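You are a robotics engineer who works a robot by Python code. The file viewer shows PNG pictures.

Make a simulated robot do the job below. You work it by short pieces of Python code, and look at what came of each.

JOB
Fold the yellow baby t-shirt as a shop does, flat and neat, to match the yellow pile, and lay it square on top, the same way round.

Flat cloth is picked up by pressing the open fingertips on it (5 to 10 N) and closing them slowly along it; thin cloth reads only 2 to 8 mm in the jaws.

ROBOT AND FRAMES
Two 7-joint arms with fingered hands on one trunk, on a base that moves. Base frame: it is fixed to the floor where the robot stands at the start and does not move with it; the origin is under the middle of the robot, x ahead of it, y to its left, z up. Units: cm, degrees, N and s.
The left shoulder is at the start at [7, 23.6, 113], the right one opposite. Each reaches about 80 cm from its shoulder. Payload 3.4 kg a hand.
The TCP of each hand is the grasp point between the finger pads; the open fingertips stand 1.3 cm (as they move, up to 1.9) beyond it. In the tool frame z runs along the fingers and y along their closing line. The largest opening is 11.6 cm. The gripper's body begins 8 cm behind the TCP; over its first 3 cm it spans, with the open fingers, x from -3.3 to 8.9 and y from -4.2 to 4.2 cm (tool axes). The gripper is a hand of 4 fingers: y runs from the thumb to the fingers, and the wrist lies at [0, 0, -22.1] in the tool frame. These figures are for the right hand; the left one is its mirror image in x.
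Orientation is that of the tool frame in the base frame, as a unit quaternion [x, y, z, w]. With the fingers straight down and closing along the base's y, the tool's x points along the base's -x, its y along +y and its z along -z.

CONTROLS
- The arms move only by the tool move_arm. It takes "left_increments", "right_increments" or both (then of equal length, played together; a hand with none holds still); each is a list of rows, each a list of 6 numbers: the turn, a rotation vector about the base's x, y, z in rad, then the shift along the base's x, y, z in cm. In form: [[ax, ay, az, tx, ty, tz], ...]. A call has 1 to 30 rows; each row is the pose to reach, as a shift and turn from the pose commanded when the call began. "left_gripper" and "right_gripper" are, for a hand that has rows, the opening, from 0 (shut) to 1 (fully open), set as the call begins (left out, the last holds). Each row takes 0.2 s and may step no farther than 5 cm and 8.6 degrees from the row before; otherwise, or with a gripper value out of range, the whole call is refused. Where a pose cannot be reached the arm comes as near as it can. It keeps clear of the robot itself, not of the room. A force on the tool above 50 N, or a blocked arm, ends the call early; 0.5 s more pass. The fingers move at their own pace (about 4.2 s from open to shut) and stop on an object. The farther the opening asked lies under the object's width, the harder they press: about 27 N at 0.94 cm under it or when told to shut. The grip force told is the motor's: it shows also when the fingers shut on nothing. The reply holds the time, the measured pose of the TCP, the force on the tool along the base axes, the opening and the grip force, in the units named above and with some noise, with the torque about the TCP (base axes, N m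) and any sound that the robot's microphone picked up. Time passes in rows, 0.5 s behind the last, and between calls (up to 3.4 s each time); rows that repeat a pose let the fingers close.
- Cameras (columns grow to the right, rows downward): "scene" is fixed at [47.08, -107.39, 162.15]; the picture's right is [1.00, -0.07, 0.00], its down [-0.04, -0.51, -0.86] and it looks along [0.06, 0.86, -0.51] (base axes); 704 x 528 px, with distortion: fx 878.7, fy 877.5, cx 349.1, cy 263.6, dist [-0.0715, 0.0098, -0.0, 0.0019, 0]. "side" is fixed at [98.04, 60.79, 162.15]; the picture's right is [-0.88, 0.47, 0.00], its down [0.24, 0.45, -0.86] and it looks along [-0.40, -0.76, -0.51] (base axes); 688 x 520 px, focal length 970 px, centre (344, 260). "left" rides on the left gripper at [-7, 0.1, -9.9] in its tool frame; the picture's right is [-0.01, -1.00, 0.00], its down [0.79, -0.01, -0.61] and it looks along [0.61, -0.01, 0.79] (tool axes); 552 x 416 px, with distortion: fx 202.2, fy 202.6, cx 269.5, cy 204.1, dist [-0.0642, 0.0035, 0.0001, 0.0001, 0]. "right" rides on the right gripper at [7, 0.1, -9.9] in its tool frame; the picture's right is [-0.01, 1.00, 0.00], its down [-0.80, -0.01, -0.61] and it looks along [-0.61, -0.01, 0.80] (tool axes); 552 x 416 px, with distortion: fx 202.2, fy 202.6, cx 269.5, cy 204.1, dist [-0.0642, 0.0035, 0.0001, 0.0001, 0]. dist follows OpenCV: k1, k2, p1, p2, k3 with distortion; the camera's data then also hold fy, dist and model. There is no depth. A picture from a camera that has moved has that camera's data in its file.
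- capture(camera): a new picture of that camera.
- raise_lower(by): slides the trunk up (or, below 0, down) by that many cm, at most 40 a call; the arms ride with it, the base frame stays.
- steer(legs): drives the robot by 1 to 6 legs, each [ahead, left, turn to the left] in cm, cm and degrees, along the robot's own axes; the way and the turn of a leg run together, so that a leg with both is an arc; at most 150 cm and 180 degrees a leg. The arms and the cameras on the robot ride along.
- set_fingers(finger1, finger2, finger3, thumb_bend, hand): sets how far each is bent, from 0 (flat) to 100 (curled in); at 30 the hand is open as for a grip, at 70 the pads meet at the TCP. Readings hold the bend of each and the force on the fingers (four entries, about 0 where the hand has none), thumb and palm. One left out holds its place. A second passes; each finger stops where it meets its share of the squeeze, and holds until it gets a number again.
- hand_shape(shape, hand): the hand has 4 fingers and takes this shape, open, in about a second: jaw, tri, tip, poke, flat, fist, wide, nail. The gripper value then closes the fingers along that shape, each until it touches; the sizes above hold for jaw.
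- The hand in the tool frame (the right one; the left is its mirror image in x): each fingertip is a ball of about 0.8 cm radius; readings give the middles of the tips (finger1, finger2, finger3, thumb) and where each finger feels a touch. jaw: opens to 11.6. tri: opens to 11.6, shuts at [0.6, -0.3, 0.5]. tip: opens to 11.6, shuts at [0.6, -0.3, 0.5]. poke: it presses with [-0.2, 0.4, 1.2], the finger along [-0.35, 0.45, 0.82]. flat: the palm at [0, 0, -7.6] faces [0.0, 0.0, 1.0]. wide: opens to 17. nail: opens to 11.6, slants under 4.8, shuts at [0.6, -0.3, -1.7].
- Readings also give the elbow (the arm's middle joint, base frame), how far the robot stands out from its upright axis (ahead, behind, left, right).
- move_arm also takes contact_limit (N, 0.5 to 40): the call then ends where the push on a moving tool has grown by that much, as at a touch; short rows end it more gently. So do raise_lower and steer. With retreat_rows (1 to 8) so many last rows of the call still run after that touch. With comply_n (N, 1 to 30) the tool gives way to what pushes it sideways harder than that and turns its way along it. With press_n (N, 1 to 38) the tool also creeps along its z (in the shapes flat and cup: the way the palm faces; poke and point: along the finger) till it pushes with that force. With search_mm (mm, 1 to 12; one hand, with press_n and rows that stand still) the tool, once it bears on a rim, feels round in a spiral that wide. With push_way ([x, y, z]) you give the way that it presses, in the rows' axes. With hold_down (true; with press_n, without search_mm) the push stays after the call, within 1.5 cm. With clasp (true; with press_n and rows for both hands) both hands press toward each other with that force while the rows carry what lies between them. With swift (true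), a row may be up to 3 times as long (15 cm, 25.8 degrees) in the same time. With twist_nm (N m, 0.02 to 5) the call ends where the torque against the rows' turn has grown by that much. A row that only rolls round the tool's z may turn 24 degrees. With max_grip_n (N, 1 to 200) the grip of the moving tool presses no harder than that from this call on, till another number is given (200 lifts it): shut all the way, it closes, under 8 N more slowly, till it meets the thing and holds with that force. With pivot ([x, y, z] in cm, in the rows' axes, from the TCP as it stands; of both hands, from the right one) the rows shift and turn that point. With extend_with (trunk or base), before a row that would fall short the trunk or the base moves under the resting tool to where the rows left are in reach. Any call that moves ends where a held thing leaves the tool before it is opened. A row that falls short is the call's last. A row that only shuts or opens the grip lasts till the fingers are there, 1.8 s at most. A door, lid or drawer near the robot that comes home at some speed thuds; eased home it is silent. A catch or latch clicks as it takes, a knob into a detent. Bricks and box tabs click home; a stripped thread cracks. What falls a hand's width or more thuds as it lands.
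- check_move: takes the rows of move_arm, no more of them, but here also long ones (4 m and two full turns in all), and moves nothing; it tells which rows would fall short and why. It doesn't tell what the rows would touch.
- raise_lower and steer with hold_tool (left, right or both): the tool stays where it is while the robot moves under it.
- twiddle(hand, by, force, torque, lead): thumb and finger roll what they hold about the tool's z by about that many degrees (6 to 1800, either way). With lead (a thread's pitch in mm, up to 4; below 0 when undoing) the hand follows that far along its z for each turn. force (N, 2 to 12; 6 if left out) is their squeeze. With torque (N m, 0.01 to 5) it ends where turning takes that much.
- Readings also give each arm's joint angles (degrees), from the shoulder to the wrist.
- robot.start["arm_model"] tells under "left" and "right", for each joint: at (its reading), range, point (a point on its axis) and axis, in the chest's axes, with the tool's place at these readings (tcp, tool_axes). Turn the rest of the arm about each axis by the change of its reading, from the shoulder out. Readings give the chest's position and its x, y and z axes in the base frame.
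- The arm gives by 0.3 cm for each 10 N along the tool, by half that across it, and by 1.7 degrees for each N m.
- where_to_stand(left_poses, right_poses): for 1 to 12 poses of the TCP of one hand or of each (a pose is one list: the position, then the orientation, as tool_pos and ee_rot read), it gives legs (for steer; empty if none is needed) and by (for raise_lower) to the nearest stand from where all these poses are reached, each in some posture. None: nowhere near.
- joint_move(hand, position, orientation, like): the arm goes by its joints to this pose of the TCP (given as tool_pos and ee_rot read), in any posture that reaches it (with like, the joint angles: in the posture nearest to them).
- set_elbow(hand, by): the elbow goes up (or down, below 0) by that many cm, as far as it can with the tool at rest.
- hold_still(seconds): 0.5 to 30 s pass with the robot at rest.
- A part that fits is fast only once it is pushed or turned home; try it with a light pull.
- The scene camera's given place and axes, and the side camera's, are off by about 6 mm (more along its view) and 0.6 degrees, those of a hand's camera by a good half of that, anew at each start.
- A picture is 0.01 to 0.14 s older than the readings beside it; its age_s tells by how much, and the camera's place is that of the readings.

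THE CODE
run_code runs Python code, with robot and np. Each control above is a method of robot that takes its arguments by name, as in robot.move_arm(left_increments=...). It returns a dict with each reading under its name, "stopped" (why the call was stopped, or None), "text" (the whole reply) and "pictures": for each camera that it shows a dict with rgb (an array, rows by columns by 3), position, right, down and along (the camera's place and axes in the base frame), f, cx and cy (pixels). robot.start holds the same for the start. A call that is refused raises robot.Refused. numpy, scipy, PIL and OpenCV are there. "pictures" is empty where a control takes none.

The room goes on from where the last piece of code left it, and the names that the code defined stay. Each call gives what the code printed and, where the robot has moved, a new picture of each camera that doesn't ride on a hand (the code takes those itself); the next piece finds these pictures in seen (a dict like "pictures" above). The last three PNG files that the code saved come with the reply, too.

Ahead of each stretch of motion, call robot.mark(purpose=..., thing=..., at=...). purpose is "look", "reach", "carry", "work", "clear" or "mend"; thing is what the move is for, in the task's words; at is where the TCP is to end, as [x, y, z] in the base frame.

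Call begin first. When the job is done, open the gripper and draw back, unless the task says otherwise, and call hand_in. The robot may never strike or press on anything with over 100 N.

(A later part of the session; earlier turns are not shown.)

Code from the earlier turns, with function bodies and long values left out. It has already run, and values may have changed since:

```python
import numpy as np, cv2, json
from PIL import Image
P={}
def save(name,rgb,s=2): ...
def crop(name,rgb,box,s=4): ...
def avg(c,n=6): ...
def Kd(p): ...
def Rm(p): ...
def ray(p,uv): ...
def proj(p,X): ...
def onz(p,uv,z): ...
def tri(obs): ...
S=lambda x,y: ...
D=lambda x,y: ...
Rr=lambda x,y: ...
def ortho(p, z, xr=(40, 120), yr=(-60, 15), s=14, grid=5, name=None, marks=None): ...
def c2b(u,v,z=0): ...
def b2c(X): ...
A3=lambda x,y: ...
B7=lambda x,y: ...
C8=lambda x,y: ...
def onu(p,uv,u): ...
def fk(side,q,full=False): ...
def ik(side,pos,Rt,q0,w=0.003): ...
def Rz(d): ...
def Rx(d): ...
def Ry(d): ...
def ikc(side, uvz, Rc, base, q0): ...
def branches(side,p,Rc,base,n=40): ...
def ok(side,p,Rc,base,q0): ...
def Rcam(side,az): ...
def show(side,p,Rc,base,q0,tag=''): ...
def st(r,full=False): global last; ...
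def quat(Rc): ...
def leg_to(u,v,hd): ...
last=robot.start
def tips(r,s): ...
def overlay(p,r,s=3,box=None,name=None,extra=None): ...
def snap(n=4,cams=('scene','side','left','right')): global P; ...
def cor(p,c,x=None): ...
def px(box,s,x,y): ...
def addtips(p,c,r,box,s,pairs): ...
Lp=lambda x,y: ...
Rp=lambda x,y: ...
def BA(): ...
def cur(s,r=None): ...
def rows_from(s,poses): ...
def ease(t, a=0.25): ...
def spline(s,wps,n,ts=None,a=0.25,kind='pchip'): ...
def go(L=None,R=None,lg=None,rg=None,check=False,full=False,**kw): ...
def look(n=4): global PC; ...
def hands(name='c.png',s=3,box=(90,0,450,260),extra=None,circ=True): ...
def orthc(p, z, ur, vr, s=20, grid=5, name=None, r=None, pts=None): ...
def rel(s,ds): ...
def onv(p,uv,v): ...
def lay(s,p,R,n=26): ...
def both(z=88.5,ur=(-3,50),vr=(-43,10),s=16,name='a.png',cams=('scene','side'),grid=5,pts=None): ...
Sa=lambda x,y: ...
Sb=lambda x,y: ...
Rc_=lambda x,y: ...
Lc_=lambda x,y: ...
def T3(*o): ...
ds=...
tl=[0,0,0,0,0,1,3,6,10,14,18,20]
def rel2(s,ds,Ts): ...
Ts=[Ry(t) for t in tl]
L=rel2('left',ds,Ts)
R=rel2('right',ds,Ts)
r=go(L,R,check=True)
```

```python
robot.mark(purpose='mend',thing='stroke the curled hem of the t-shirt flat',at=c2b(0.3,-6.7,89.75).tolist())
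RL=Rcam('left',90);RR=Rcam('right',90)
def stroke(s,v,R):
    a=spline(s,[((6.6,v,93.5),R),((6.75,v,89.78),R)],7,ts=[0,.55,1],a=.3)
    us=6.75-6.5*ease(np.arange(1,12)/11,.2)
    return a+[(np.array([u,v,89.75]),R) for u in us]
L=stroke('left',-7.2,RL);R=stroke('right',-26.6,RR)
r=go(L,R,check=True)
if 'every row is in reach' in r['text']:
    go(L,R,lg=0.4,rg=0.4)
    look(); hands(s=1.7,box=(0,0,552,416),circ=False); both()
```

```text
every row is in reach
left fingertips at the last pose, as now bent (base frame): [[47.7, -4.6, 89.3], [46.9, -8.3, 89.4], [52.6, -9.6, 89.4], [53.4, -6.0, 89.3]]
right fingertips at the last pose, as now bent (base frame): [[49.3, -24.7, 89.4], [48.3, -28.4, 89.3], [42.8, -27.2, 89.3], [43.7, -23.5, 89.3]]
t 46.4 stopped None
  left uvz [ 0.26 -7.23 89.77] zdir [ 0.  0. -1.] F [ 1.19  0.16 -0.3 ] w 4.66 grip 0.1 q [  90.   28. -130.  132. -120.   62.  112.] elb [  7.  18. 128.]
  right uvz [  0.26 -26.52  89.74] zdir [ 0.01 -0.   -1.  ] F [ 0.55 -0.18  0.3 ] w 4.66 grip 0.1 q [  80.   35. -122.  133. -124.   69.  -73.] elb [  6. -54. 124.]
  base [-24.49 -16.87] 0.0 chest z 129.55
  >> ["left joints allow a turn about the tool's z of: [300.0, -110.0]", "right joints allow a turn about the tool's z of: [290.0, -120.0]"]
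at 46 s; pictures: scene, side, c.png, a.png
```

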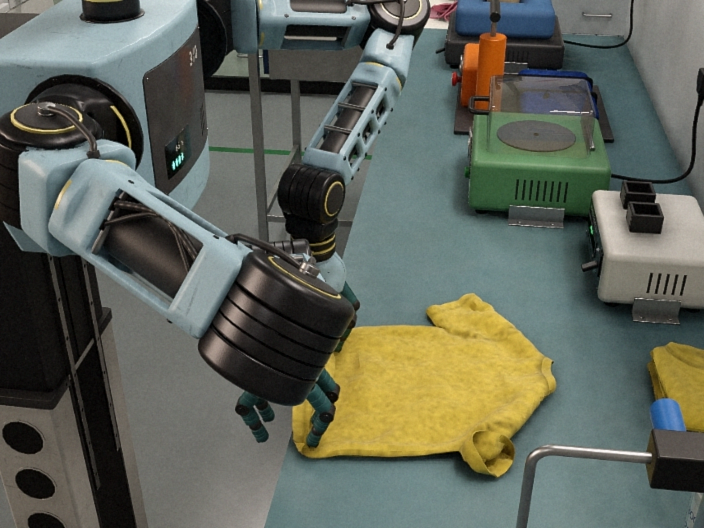

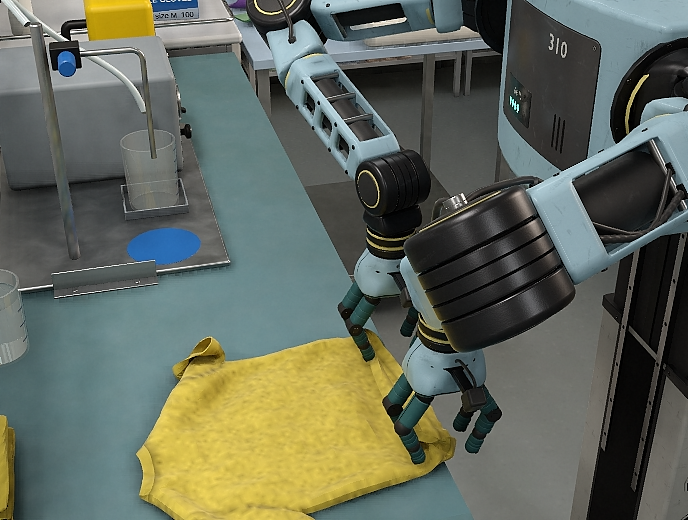

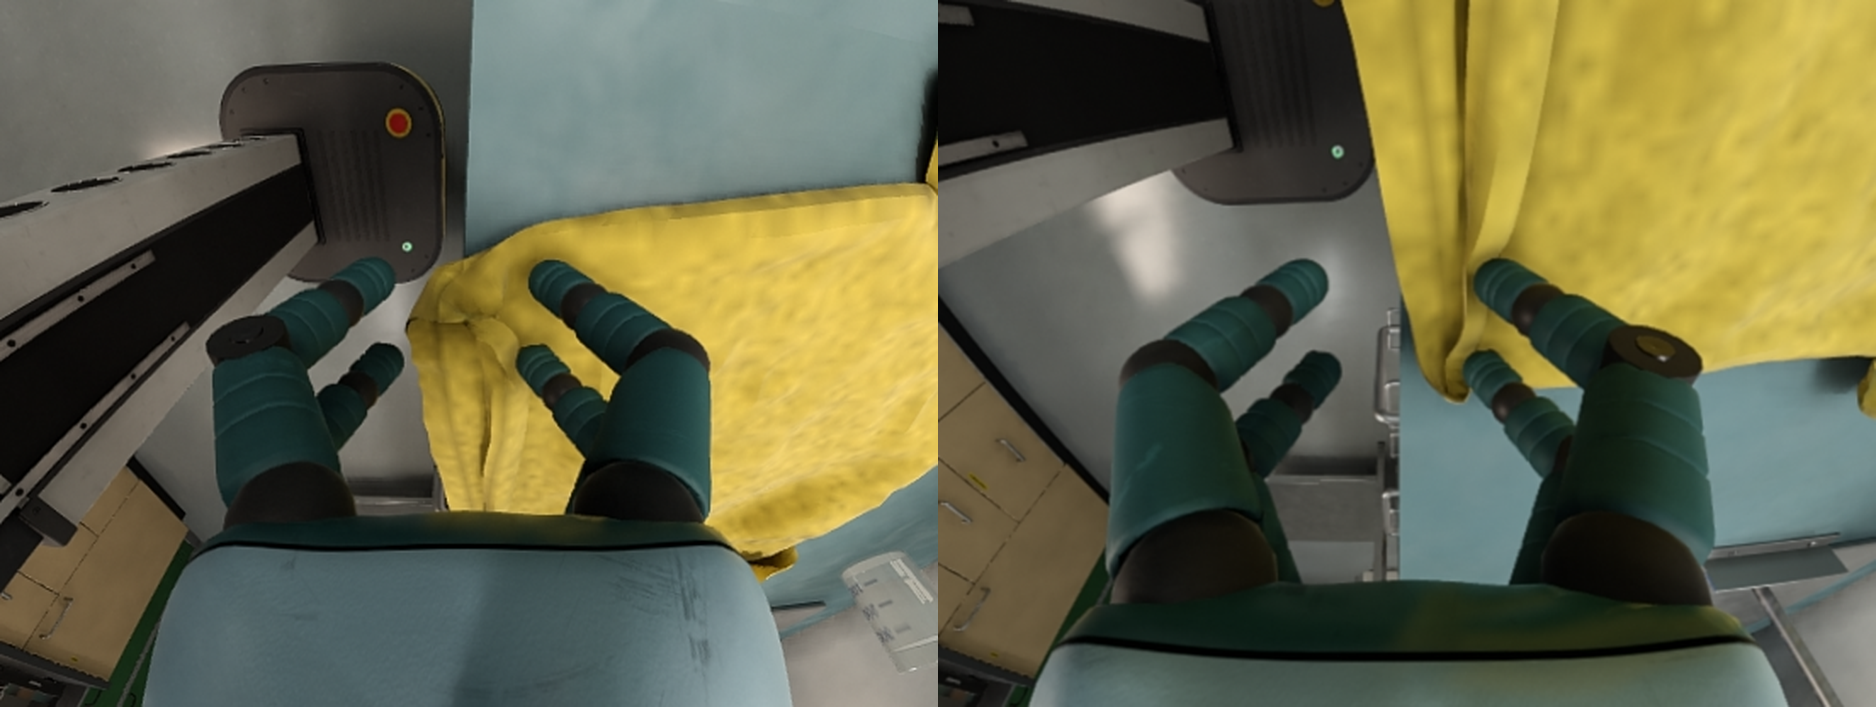

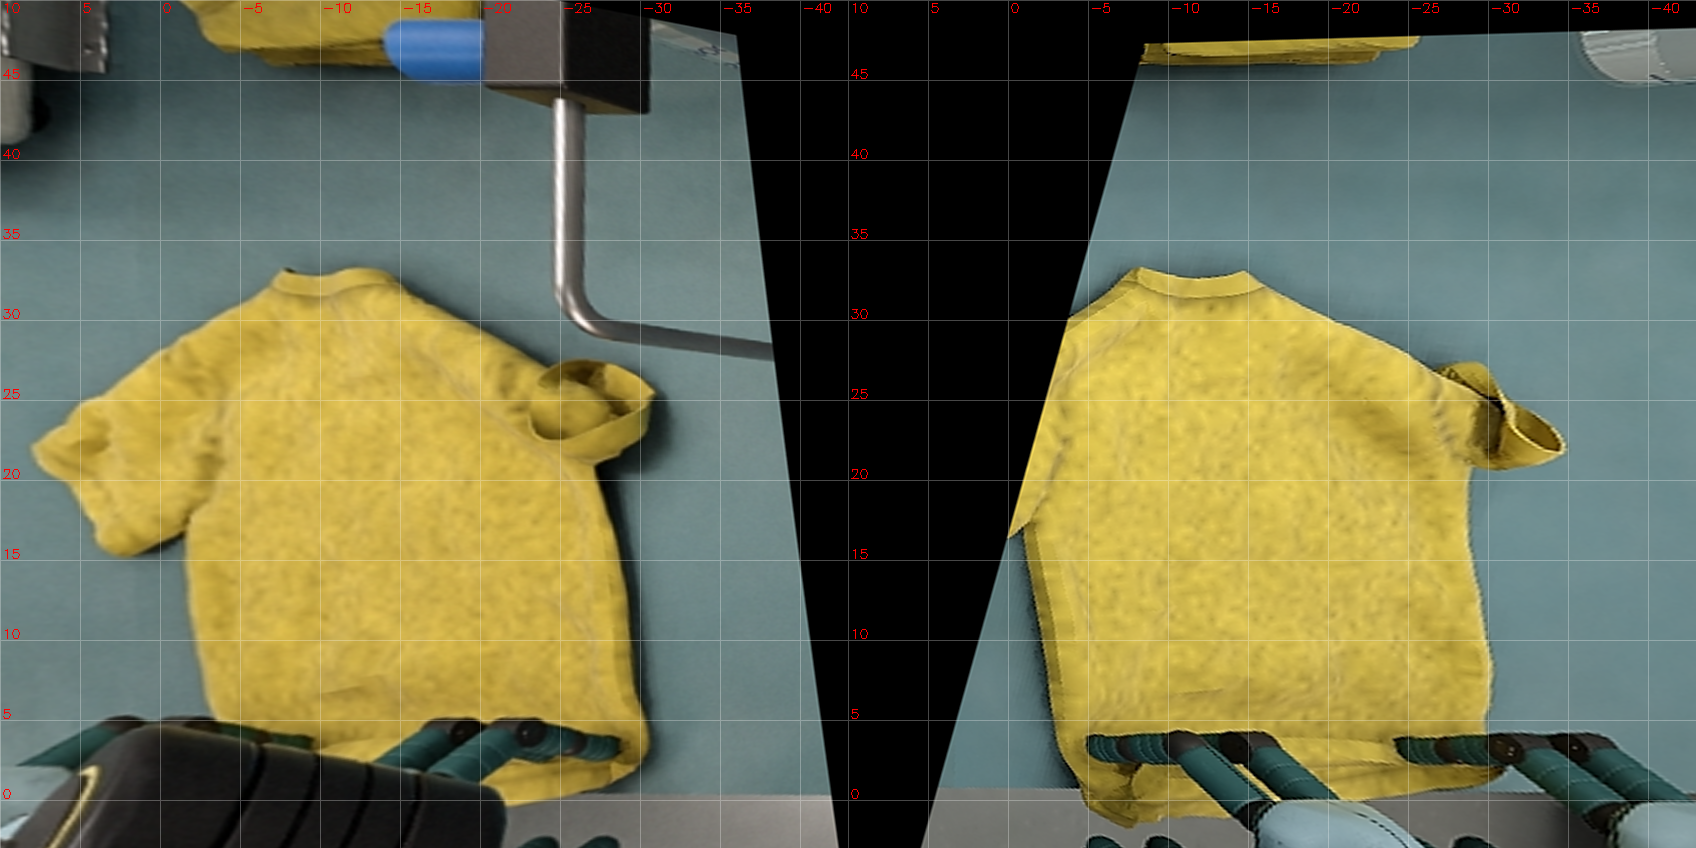

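```python
crop('a.png',P['scene']['rgb'],(270,280,570,490),5)
crop('b.png',P['side']['rgb'],(320,310,490,490),7)
hands(s=4.5,box=(200,0,400,310),circ=False)
```

```text
at 46 s; pictures: a.png, b.png, c.png
```

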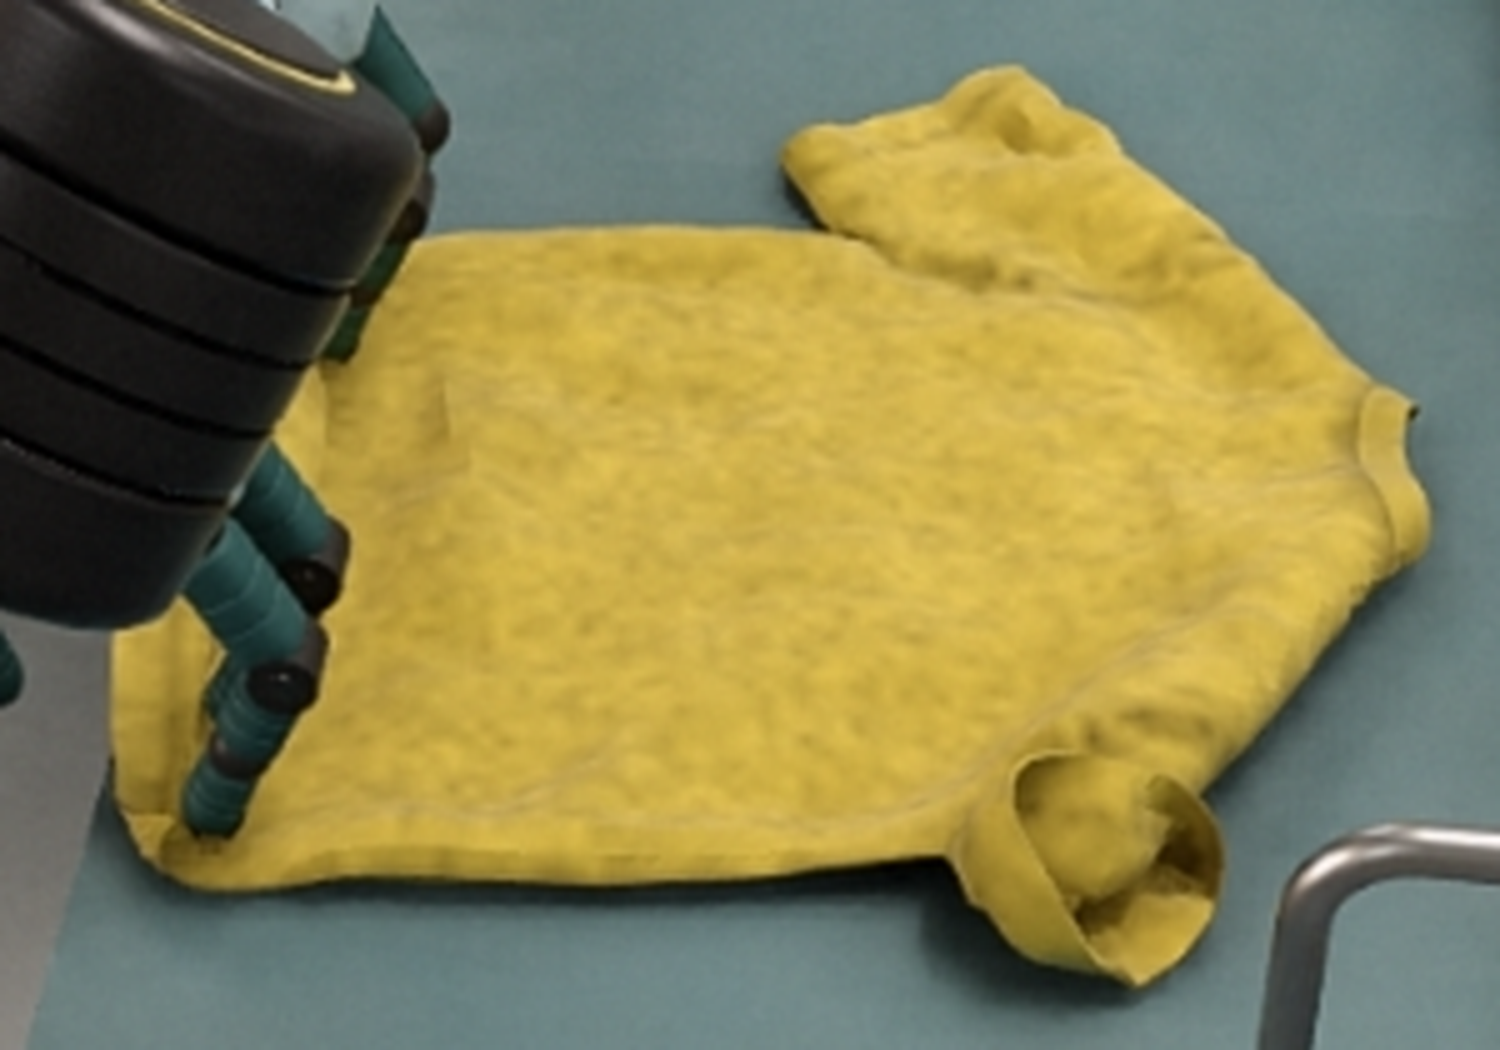

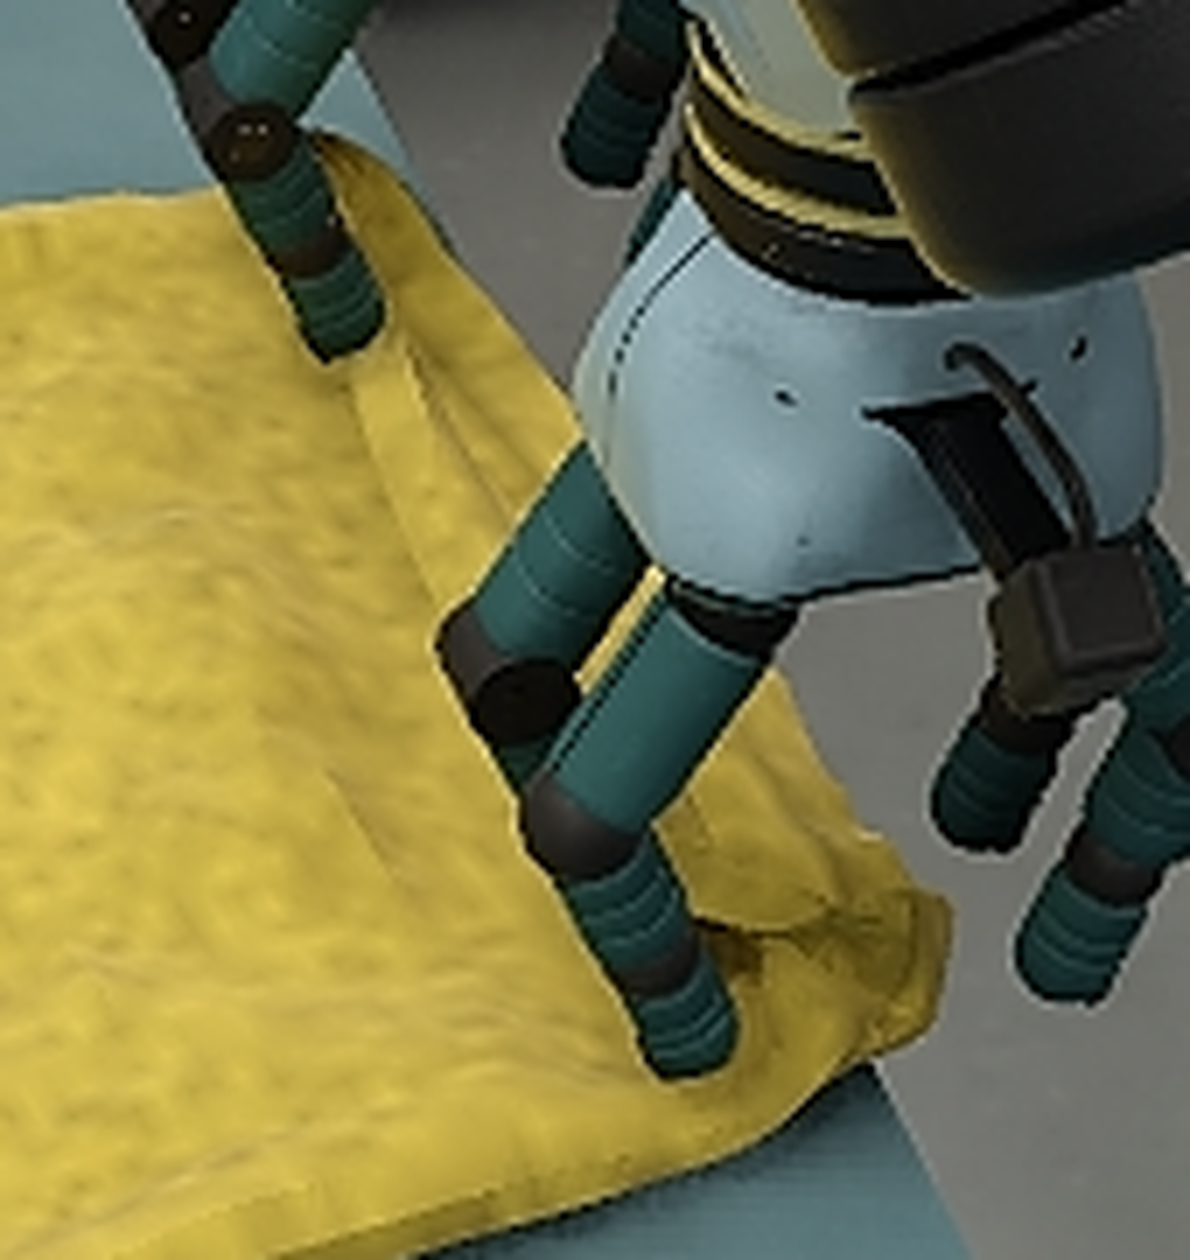

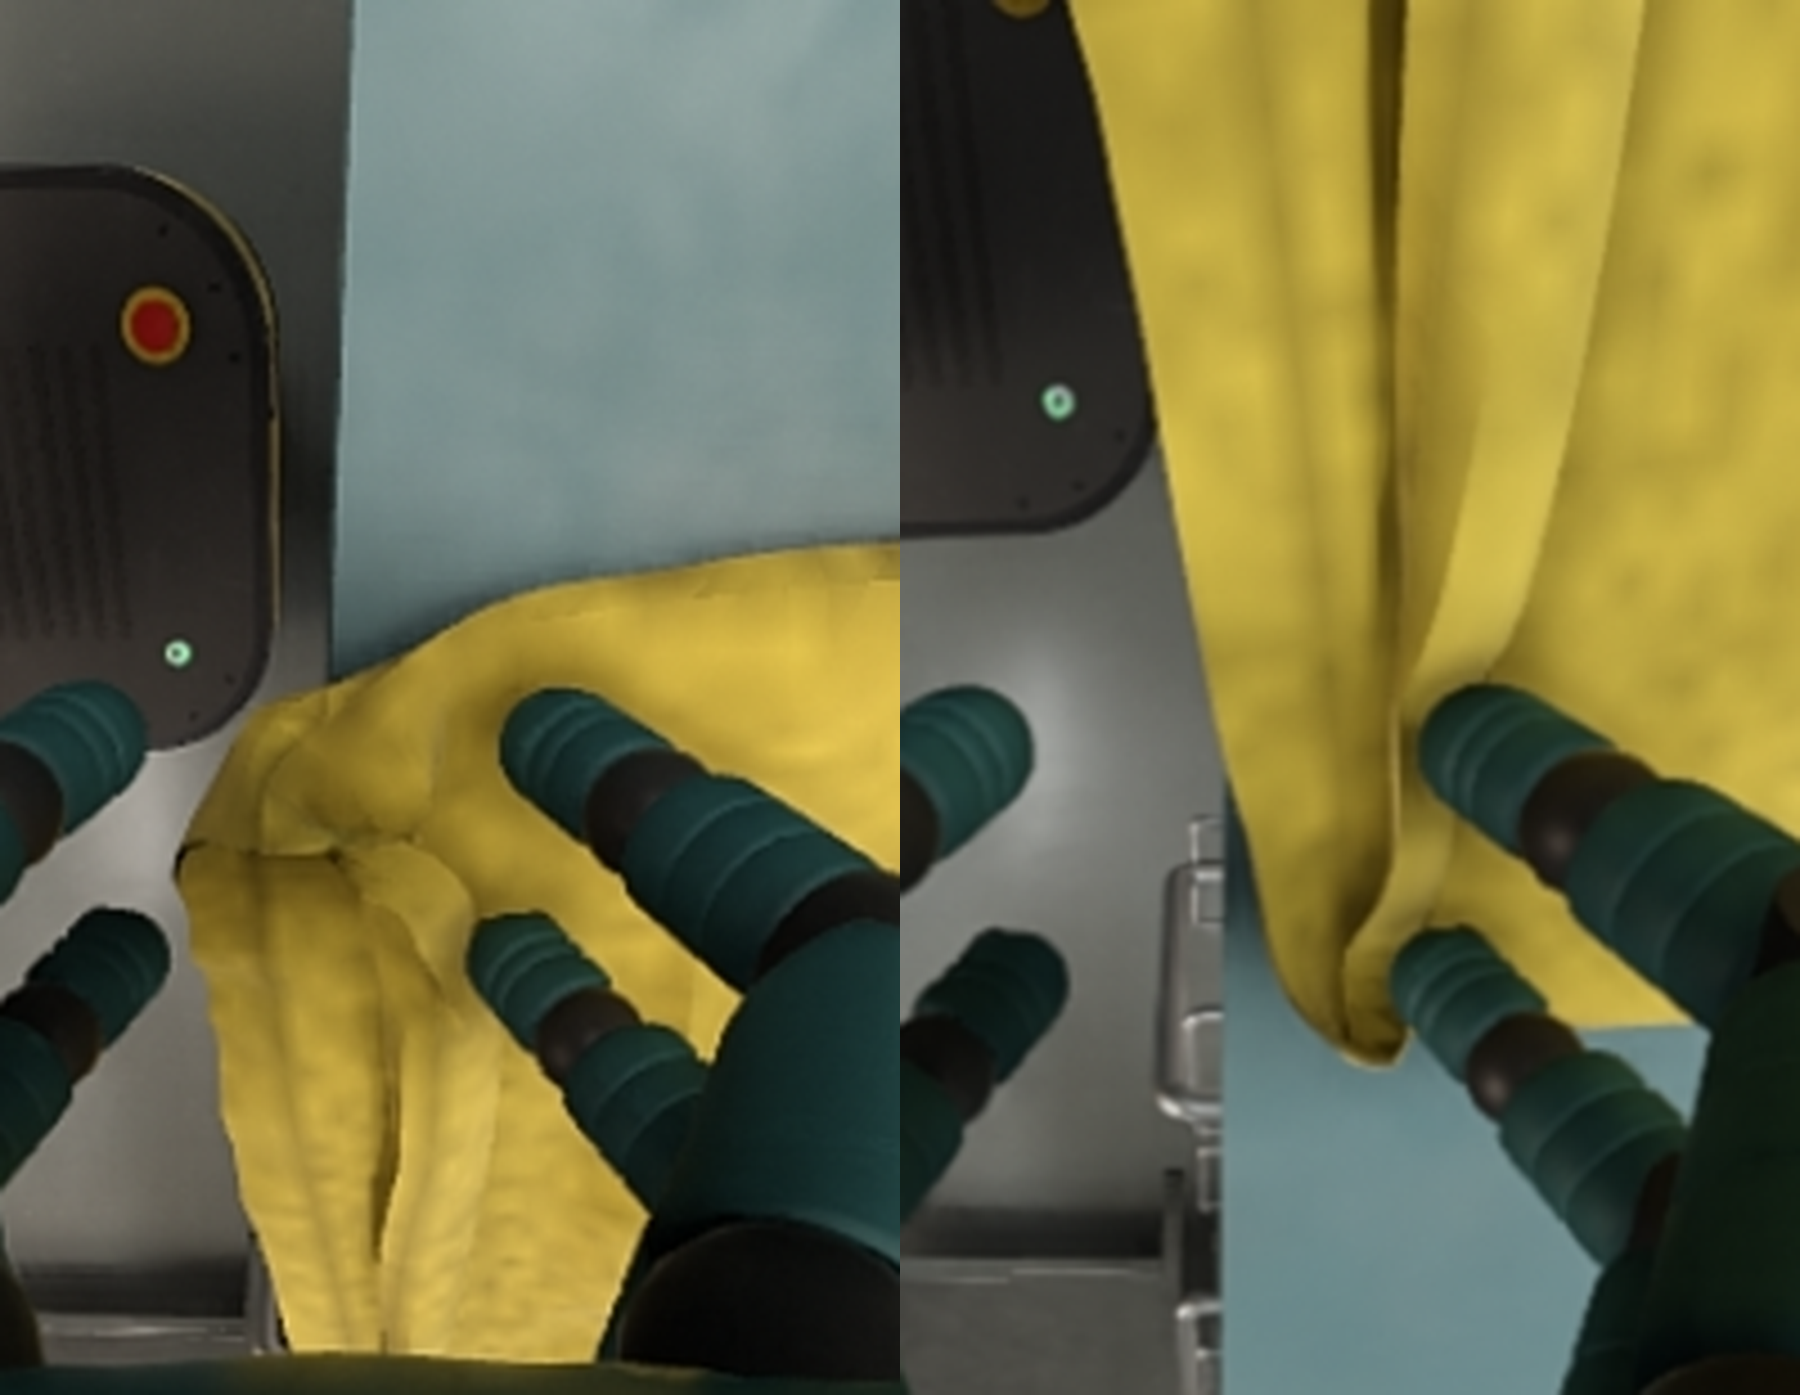

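```python
Sa=lambda x,y:(PC['scene'],px((270,280),5,x,y))
def S3(o,z): return b2c(onz(o[0],o[1],z))
print('R top corner',S3(Sa(1137,985),88.1),'ring floor',S3(Sa(1150,935),88.1),S3(Sa(1205,900),88.1),S3(Sa(1090,935),88.1))
print('L top corner',S3(Sa(1005,68),89.3),'L under',S3(Sa(790,155),88.6),'dimple',S3(Sa(1015,130),89.2))
print('collar',S3(Sa(1415,410),88.5),S3(Sa(1425,545),88.9),'pits',S3(Sa(835,235),88.5),S3(Sa(948,857),89.4))
both(z=89,ur=(10,36),vr=(-38,12),s=19,grid=2)
im=np.array(Image.open('a.png'));Image.fromarray(np.vstack([im[:,:im.shape[1]//2],im[:,im.shape[1]//2:]])).resize((1425,1482),Image.LANCZOS).save('a.png')
```

```text
R top corner [ 25.51 -30.46  88.1 ] ring floor [ 25.82 -28.77  88.1 ] [ 27.13 -27.42  88.1 ] [ 24.41 -28.94  88.1 ]
L top corner [21.7   6.62 89.3 ] L under [15.48  2.13 88.6 ] dimple [22.05  3.42 89.2 ]
collar [33.16 -7.94 88.5 ] [ 33.   -14.29  88.9 ] pits [17.01 -1.66 88.5 ] [ 20.97 -28.11  89.4 ]
at 46 s; pictures: a.png
```

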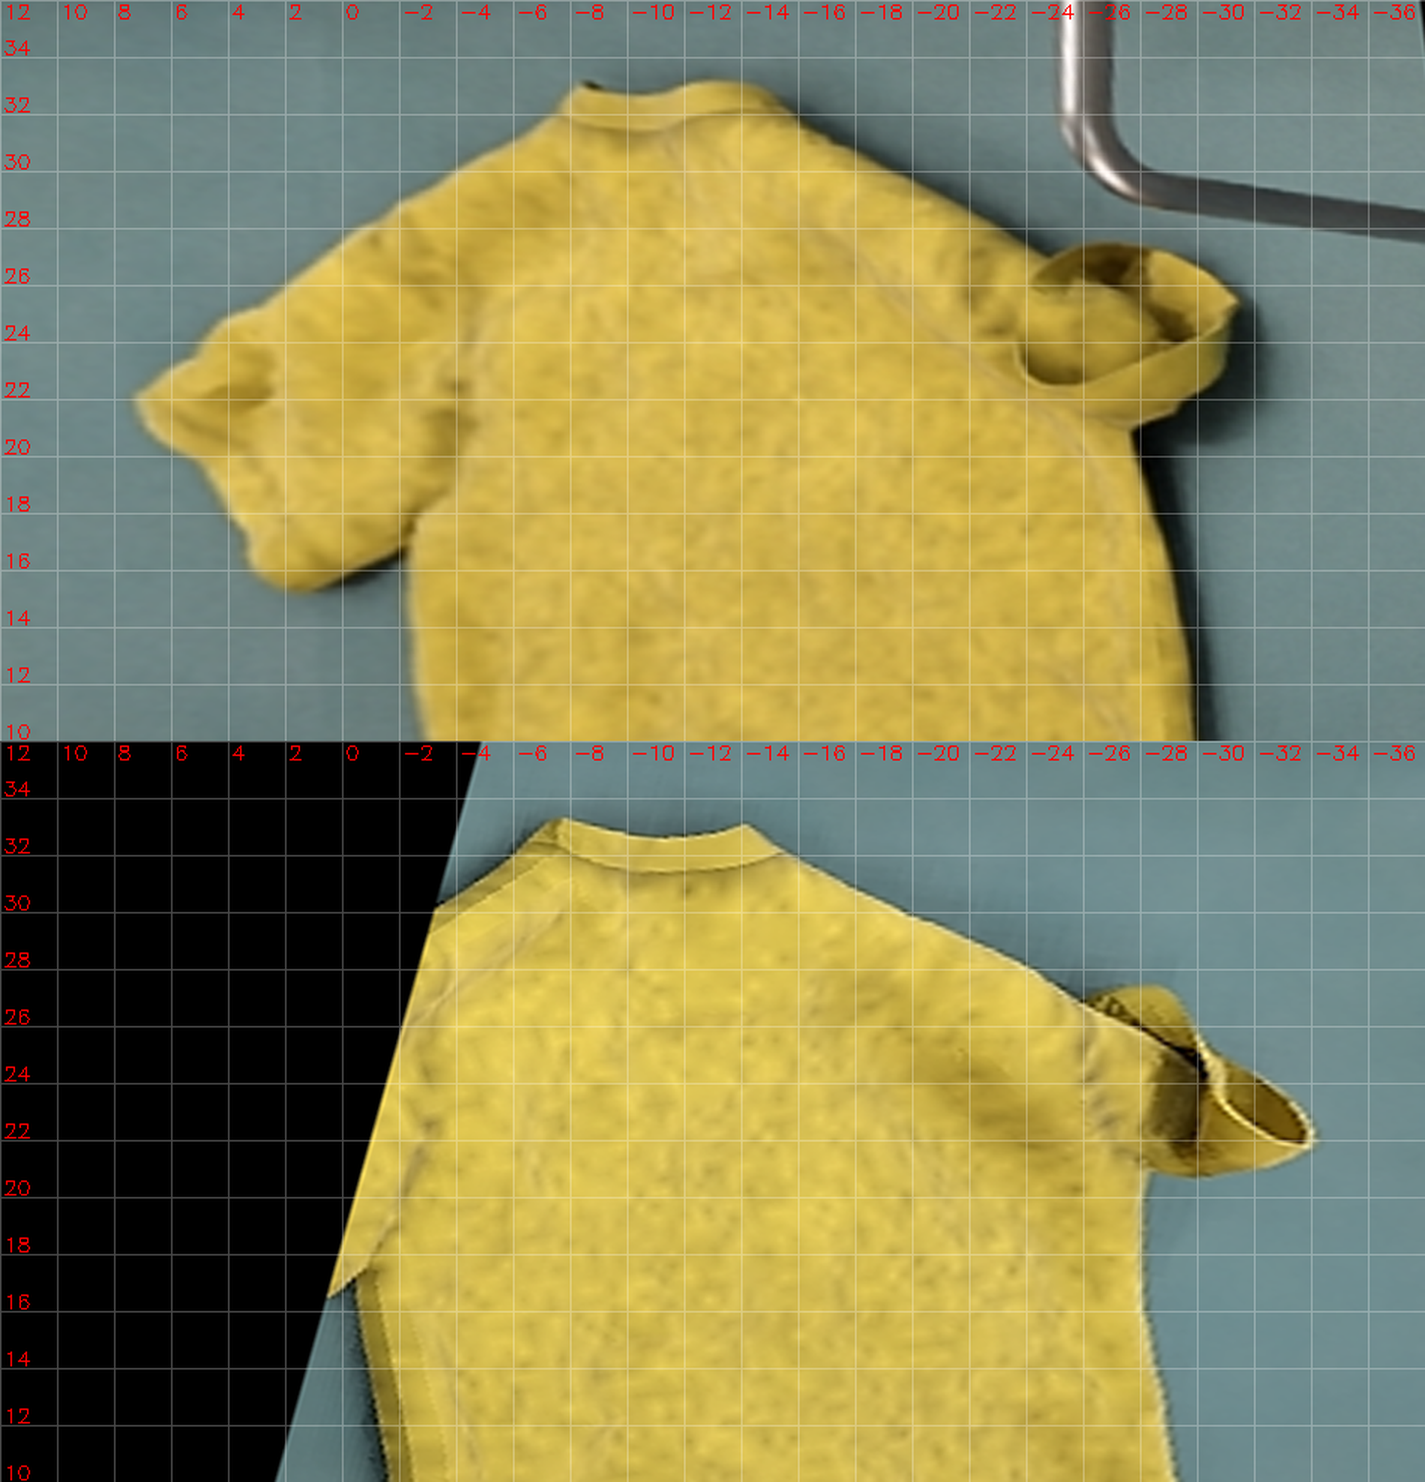

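```python
robot.mark(purpose='mend',thing='straighten the sleeves of the t-shirt',at=c2b(25.8,-31.6,89.5).tolist())
RL=Rx(2)@Rcam('left',90);RR=Rx(-2)@Rcam('right',90)
print(RL[:,2],RR[:,2])
pl,_=cur('left');pr,_=cur('right')
L=spline('left',[(pl+[0.2,0,3.5],RL),((9,-3,98),RL),((20.5,6.3,96),RL),((21.8,6.9,92.5),RL)],15,ts=[0,.15,.45,.82,1],a=.2)
R=spline('right',[(pr+[0.2,0,3.5],RR),((10,-30,98.5),RR),((24.8,-32.5,96.5),RR),((25.8,-31.7,92.5),RR)],15,ts=[0,.15,.45,.82,1],a=.2)
r=go(L,R,check=True)
if 'every row is in reach' in r['text']:
    go(L,R,lg=0.0,rg=0.0,max_grip_n=10)
    look(); hands(s=2.6,circ=False); crop('a.png',P['scene']['rgb'],(270,280,570,500),5)
```

```text
[ 0.    0.03 -1.  ] [ 0.   -0.03 -1.  ]
every row is in reach
left fingertips at the last pose, as now bent (base frame): [[71.7, 4.6, 92.1], [70.8, 0.9, 92.0], [76.9, -0.5, 92.0], [77.8, 3.1, 92.1]]
right fingertips at the last pose, as now bent (base frame): [[73.3, -35.4, 92.0], [72.5, -39.1, 92.1], [66.4, -37.8, 92.2], [67.2, -34.0, 92.1]]
t 49.9 stopped None
  left uvz [21.75  6.92 92.47] zdir [-0.    0.03 -1.  ] F [0.47 0.21 0.  ] w 0.0 grip 3.3 q [  95.   46. -123.   99.  -93.   62.   52.] elb [  3.  25. 130.]
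  right uvz [ 25.78 -31.69  92.49] zdir [-0.   -0.04 -1.  ] F [ 0.65 -0.16  1.3 ] w 0.0 grip 2.7 q [  86.   31. -110.   85.  -93.   69. -125.] elb [  7. -52. 127.]
  base [-24.49 -16.87] 0.0 chest z 129.55
  >> ["left joints allow a turn about the tool's z of: [220.0, -120.0]", "right joints allow a turn about the tool's z of: [300.0, -40.0]"]
at 50 s; pictures: scene, side, c.png, a.png
```

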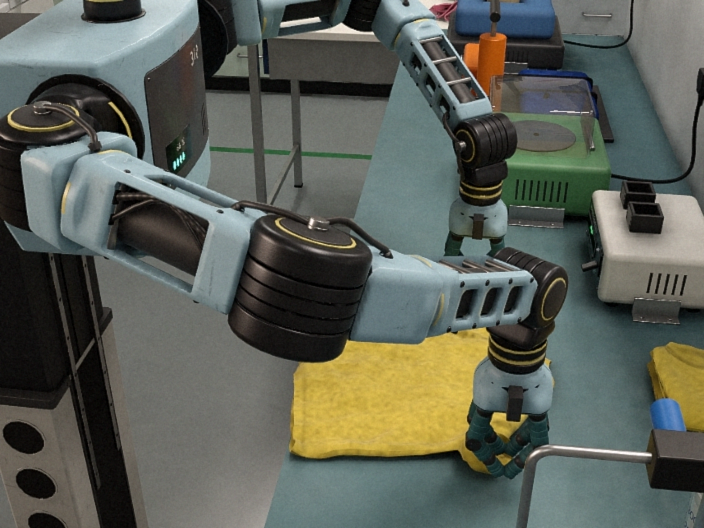

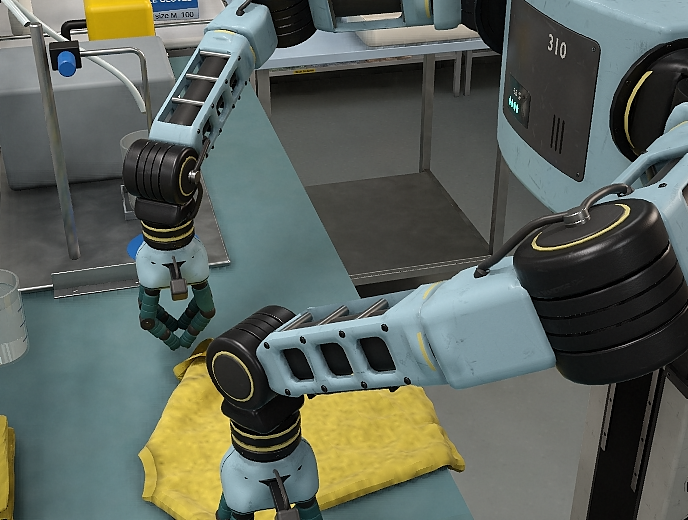

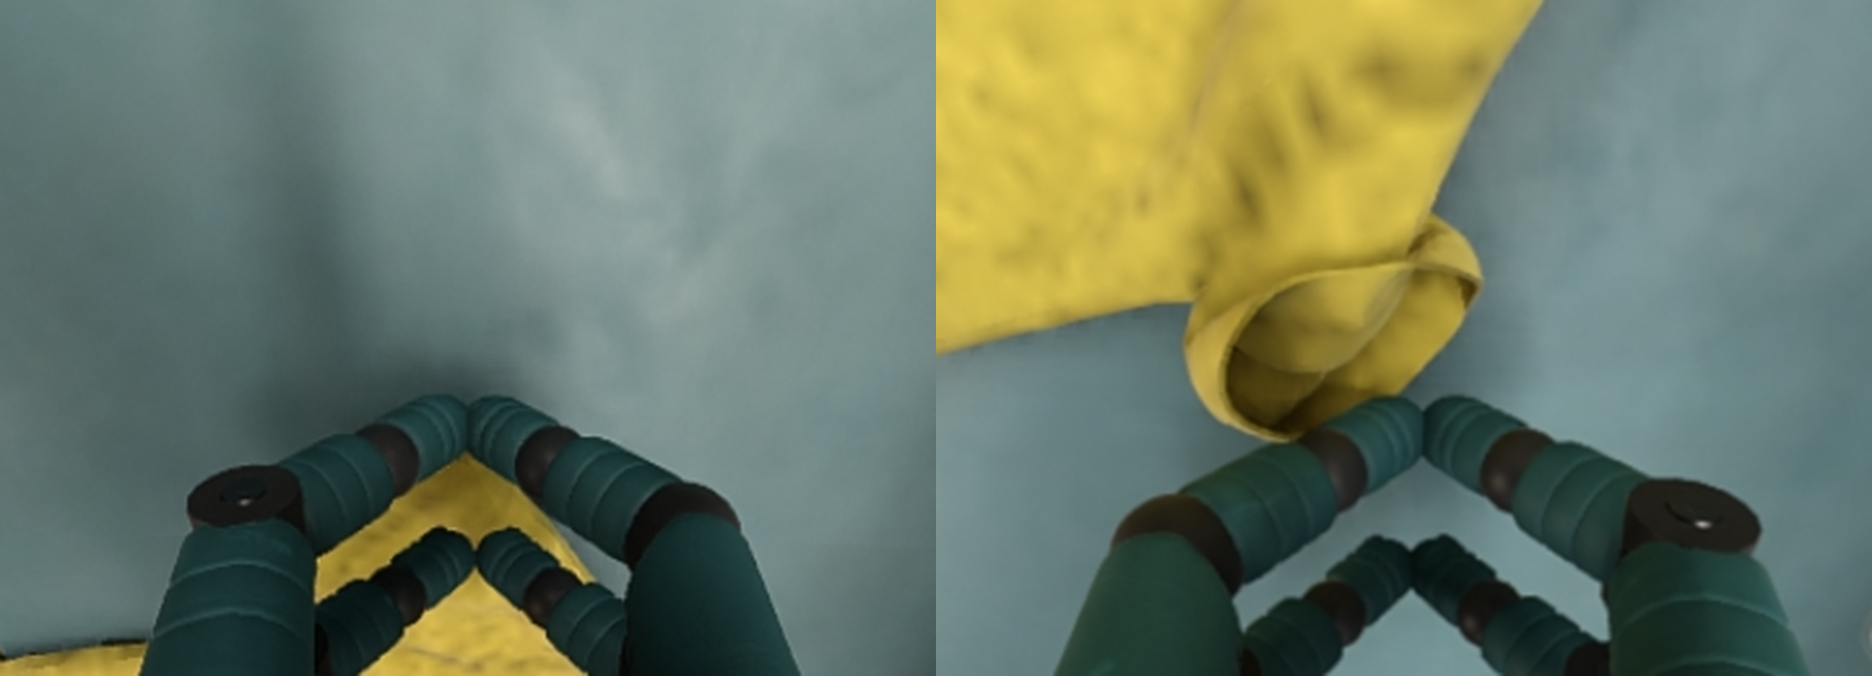

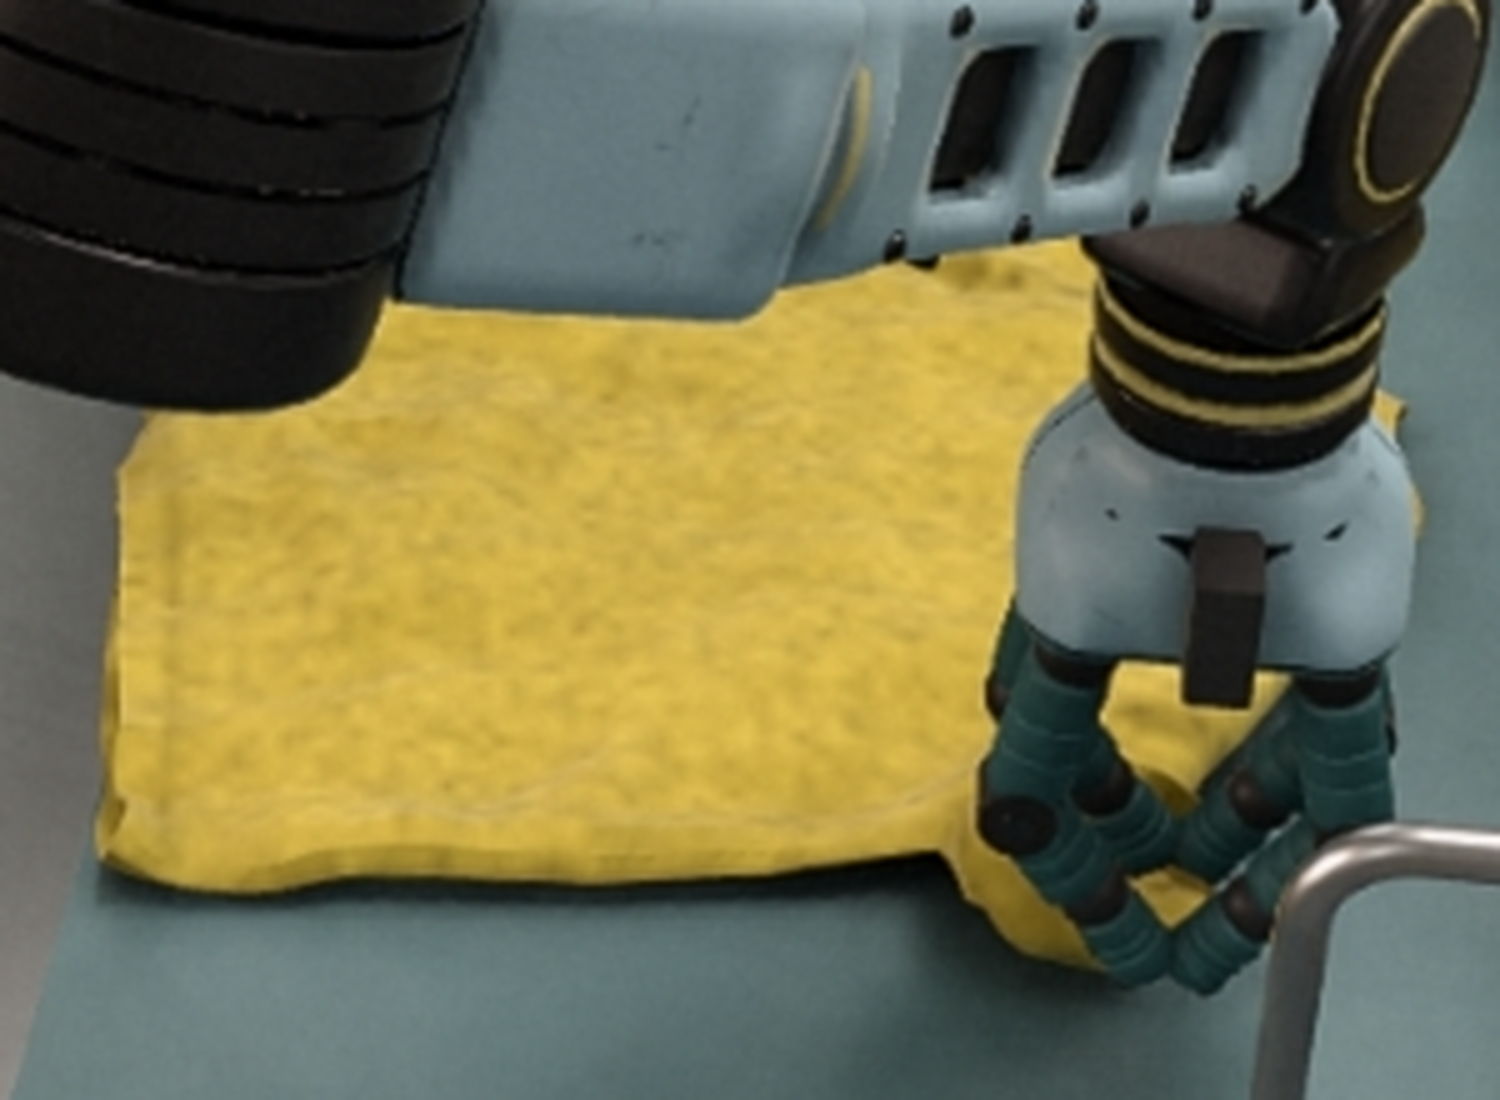

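```python
Image.fromarray(np.hstack([orthc(PC['left'],89.0,(14,28),(-3,11),55,2,r=last),orthc(PC['right'],88.2,(18,32),(-36,-22),55,2,r=last)])).save('a.png')
crop('b.png',P['right']['rgb'],(160,50,330,200),8)
crop('c.png',P['side']['rgb'],(380,380,490,500),8)
```

```text
at 50 s; pictures: a.png, b.png, c.png
```

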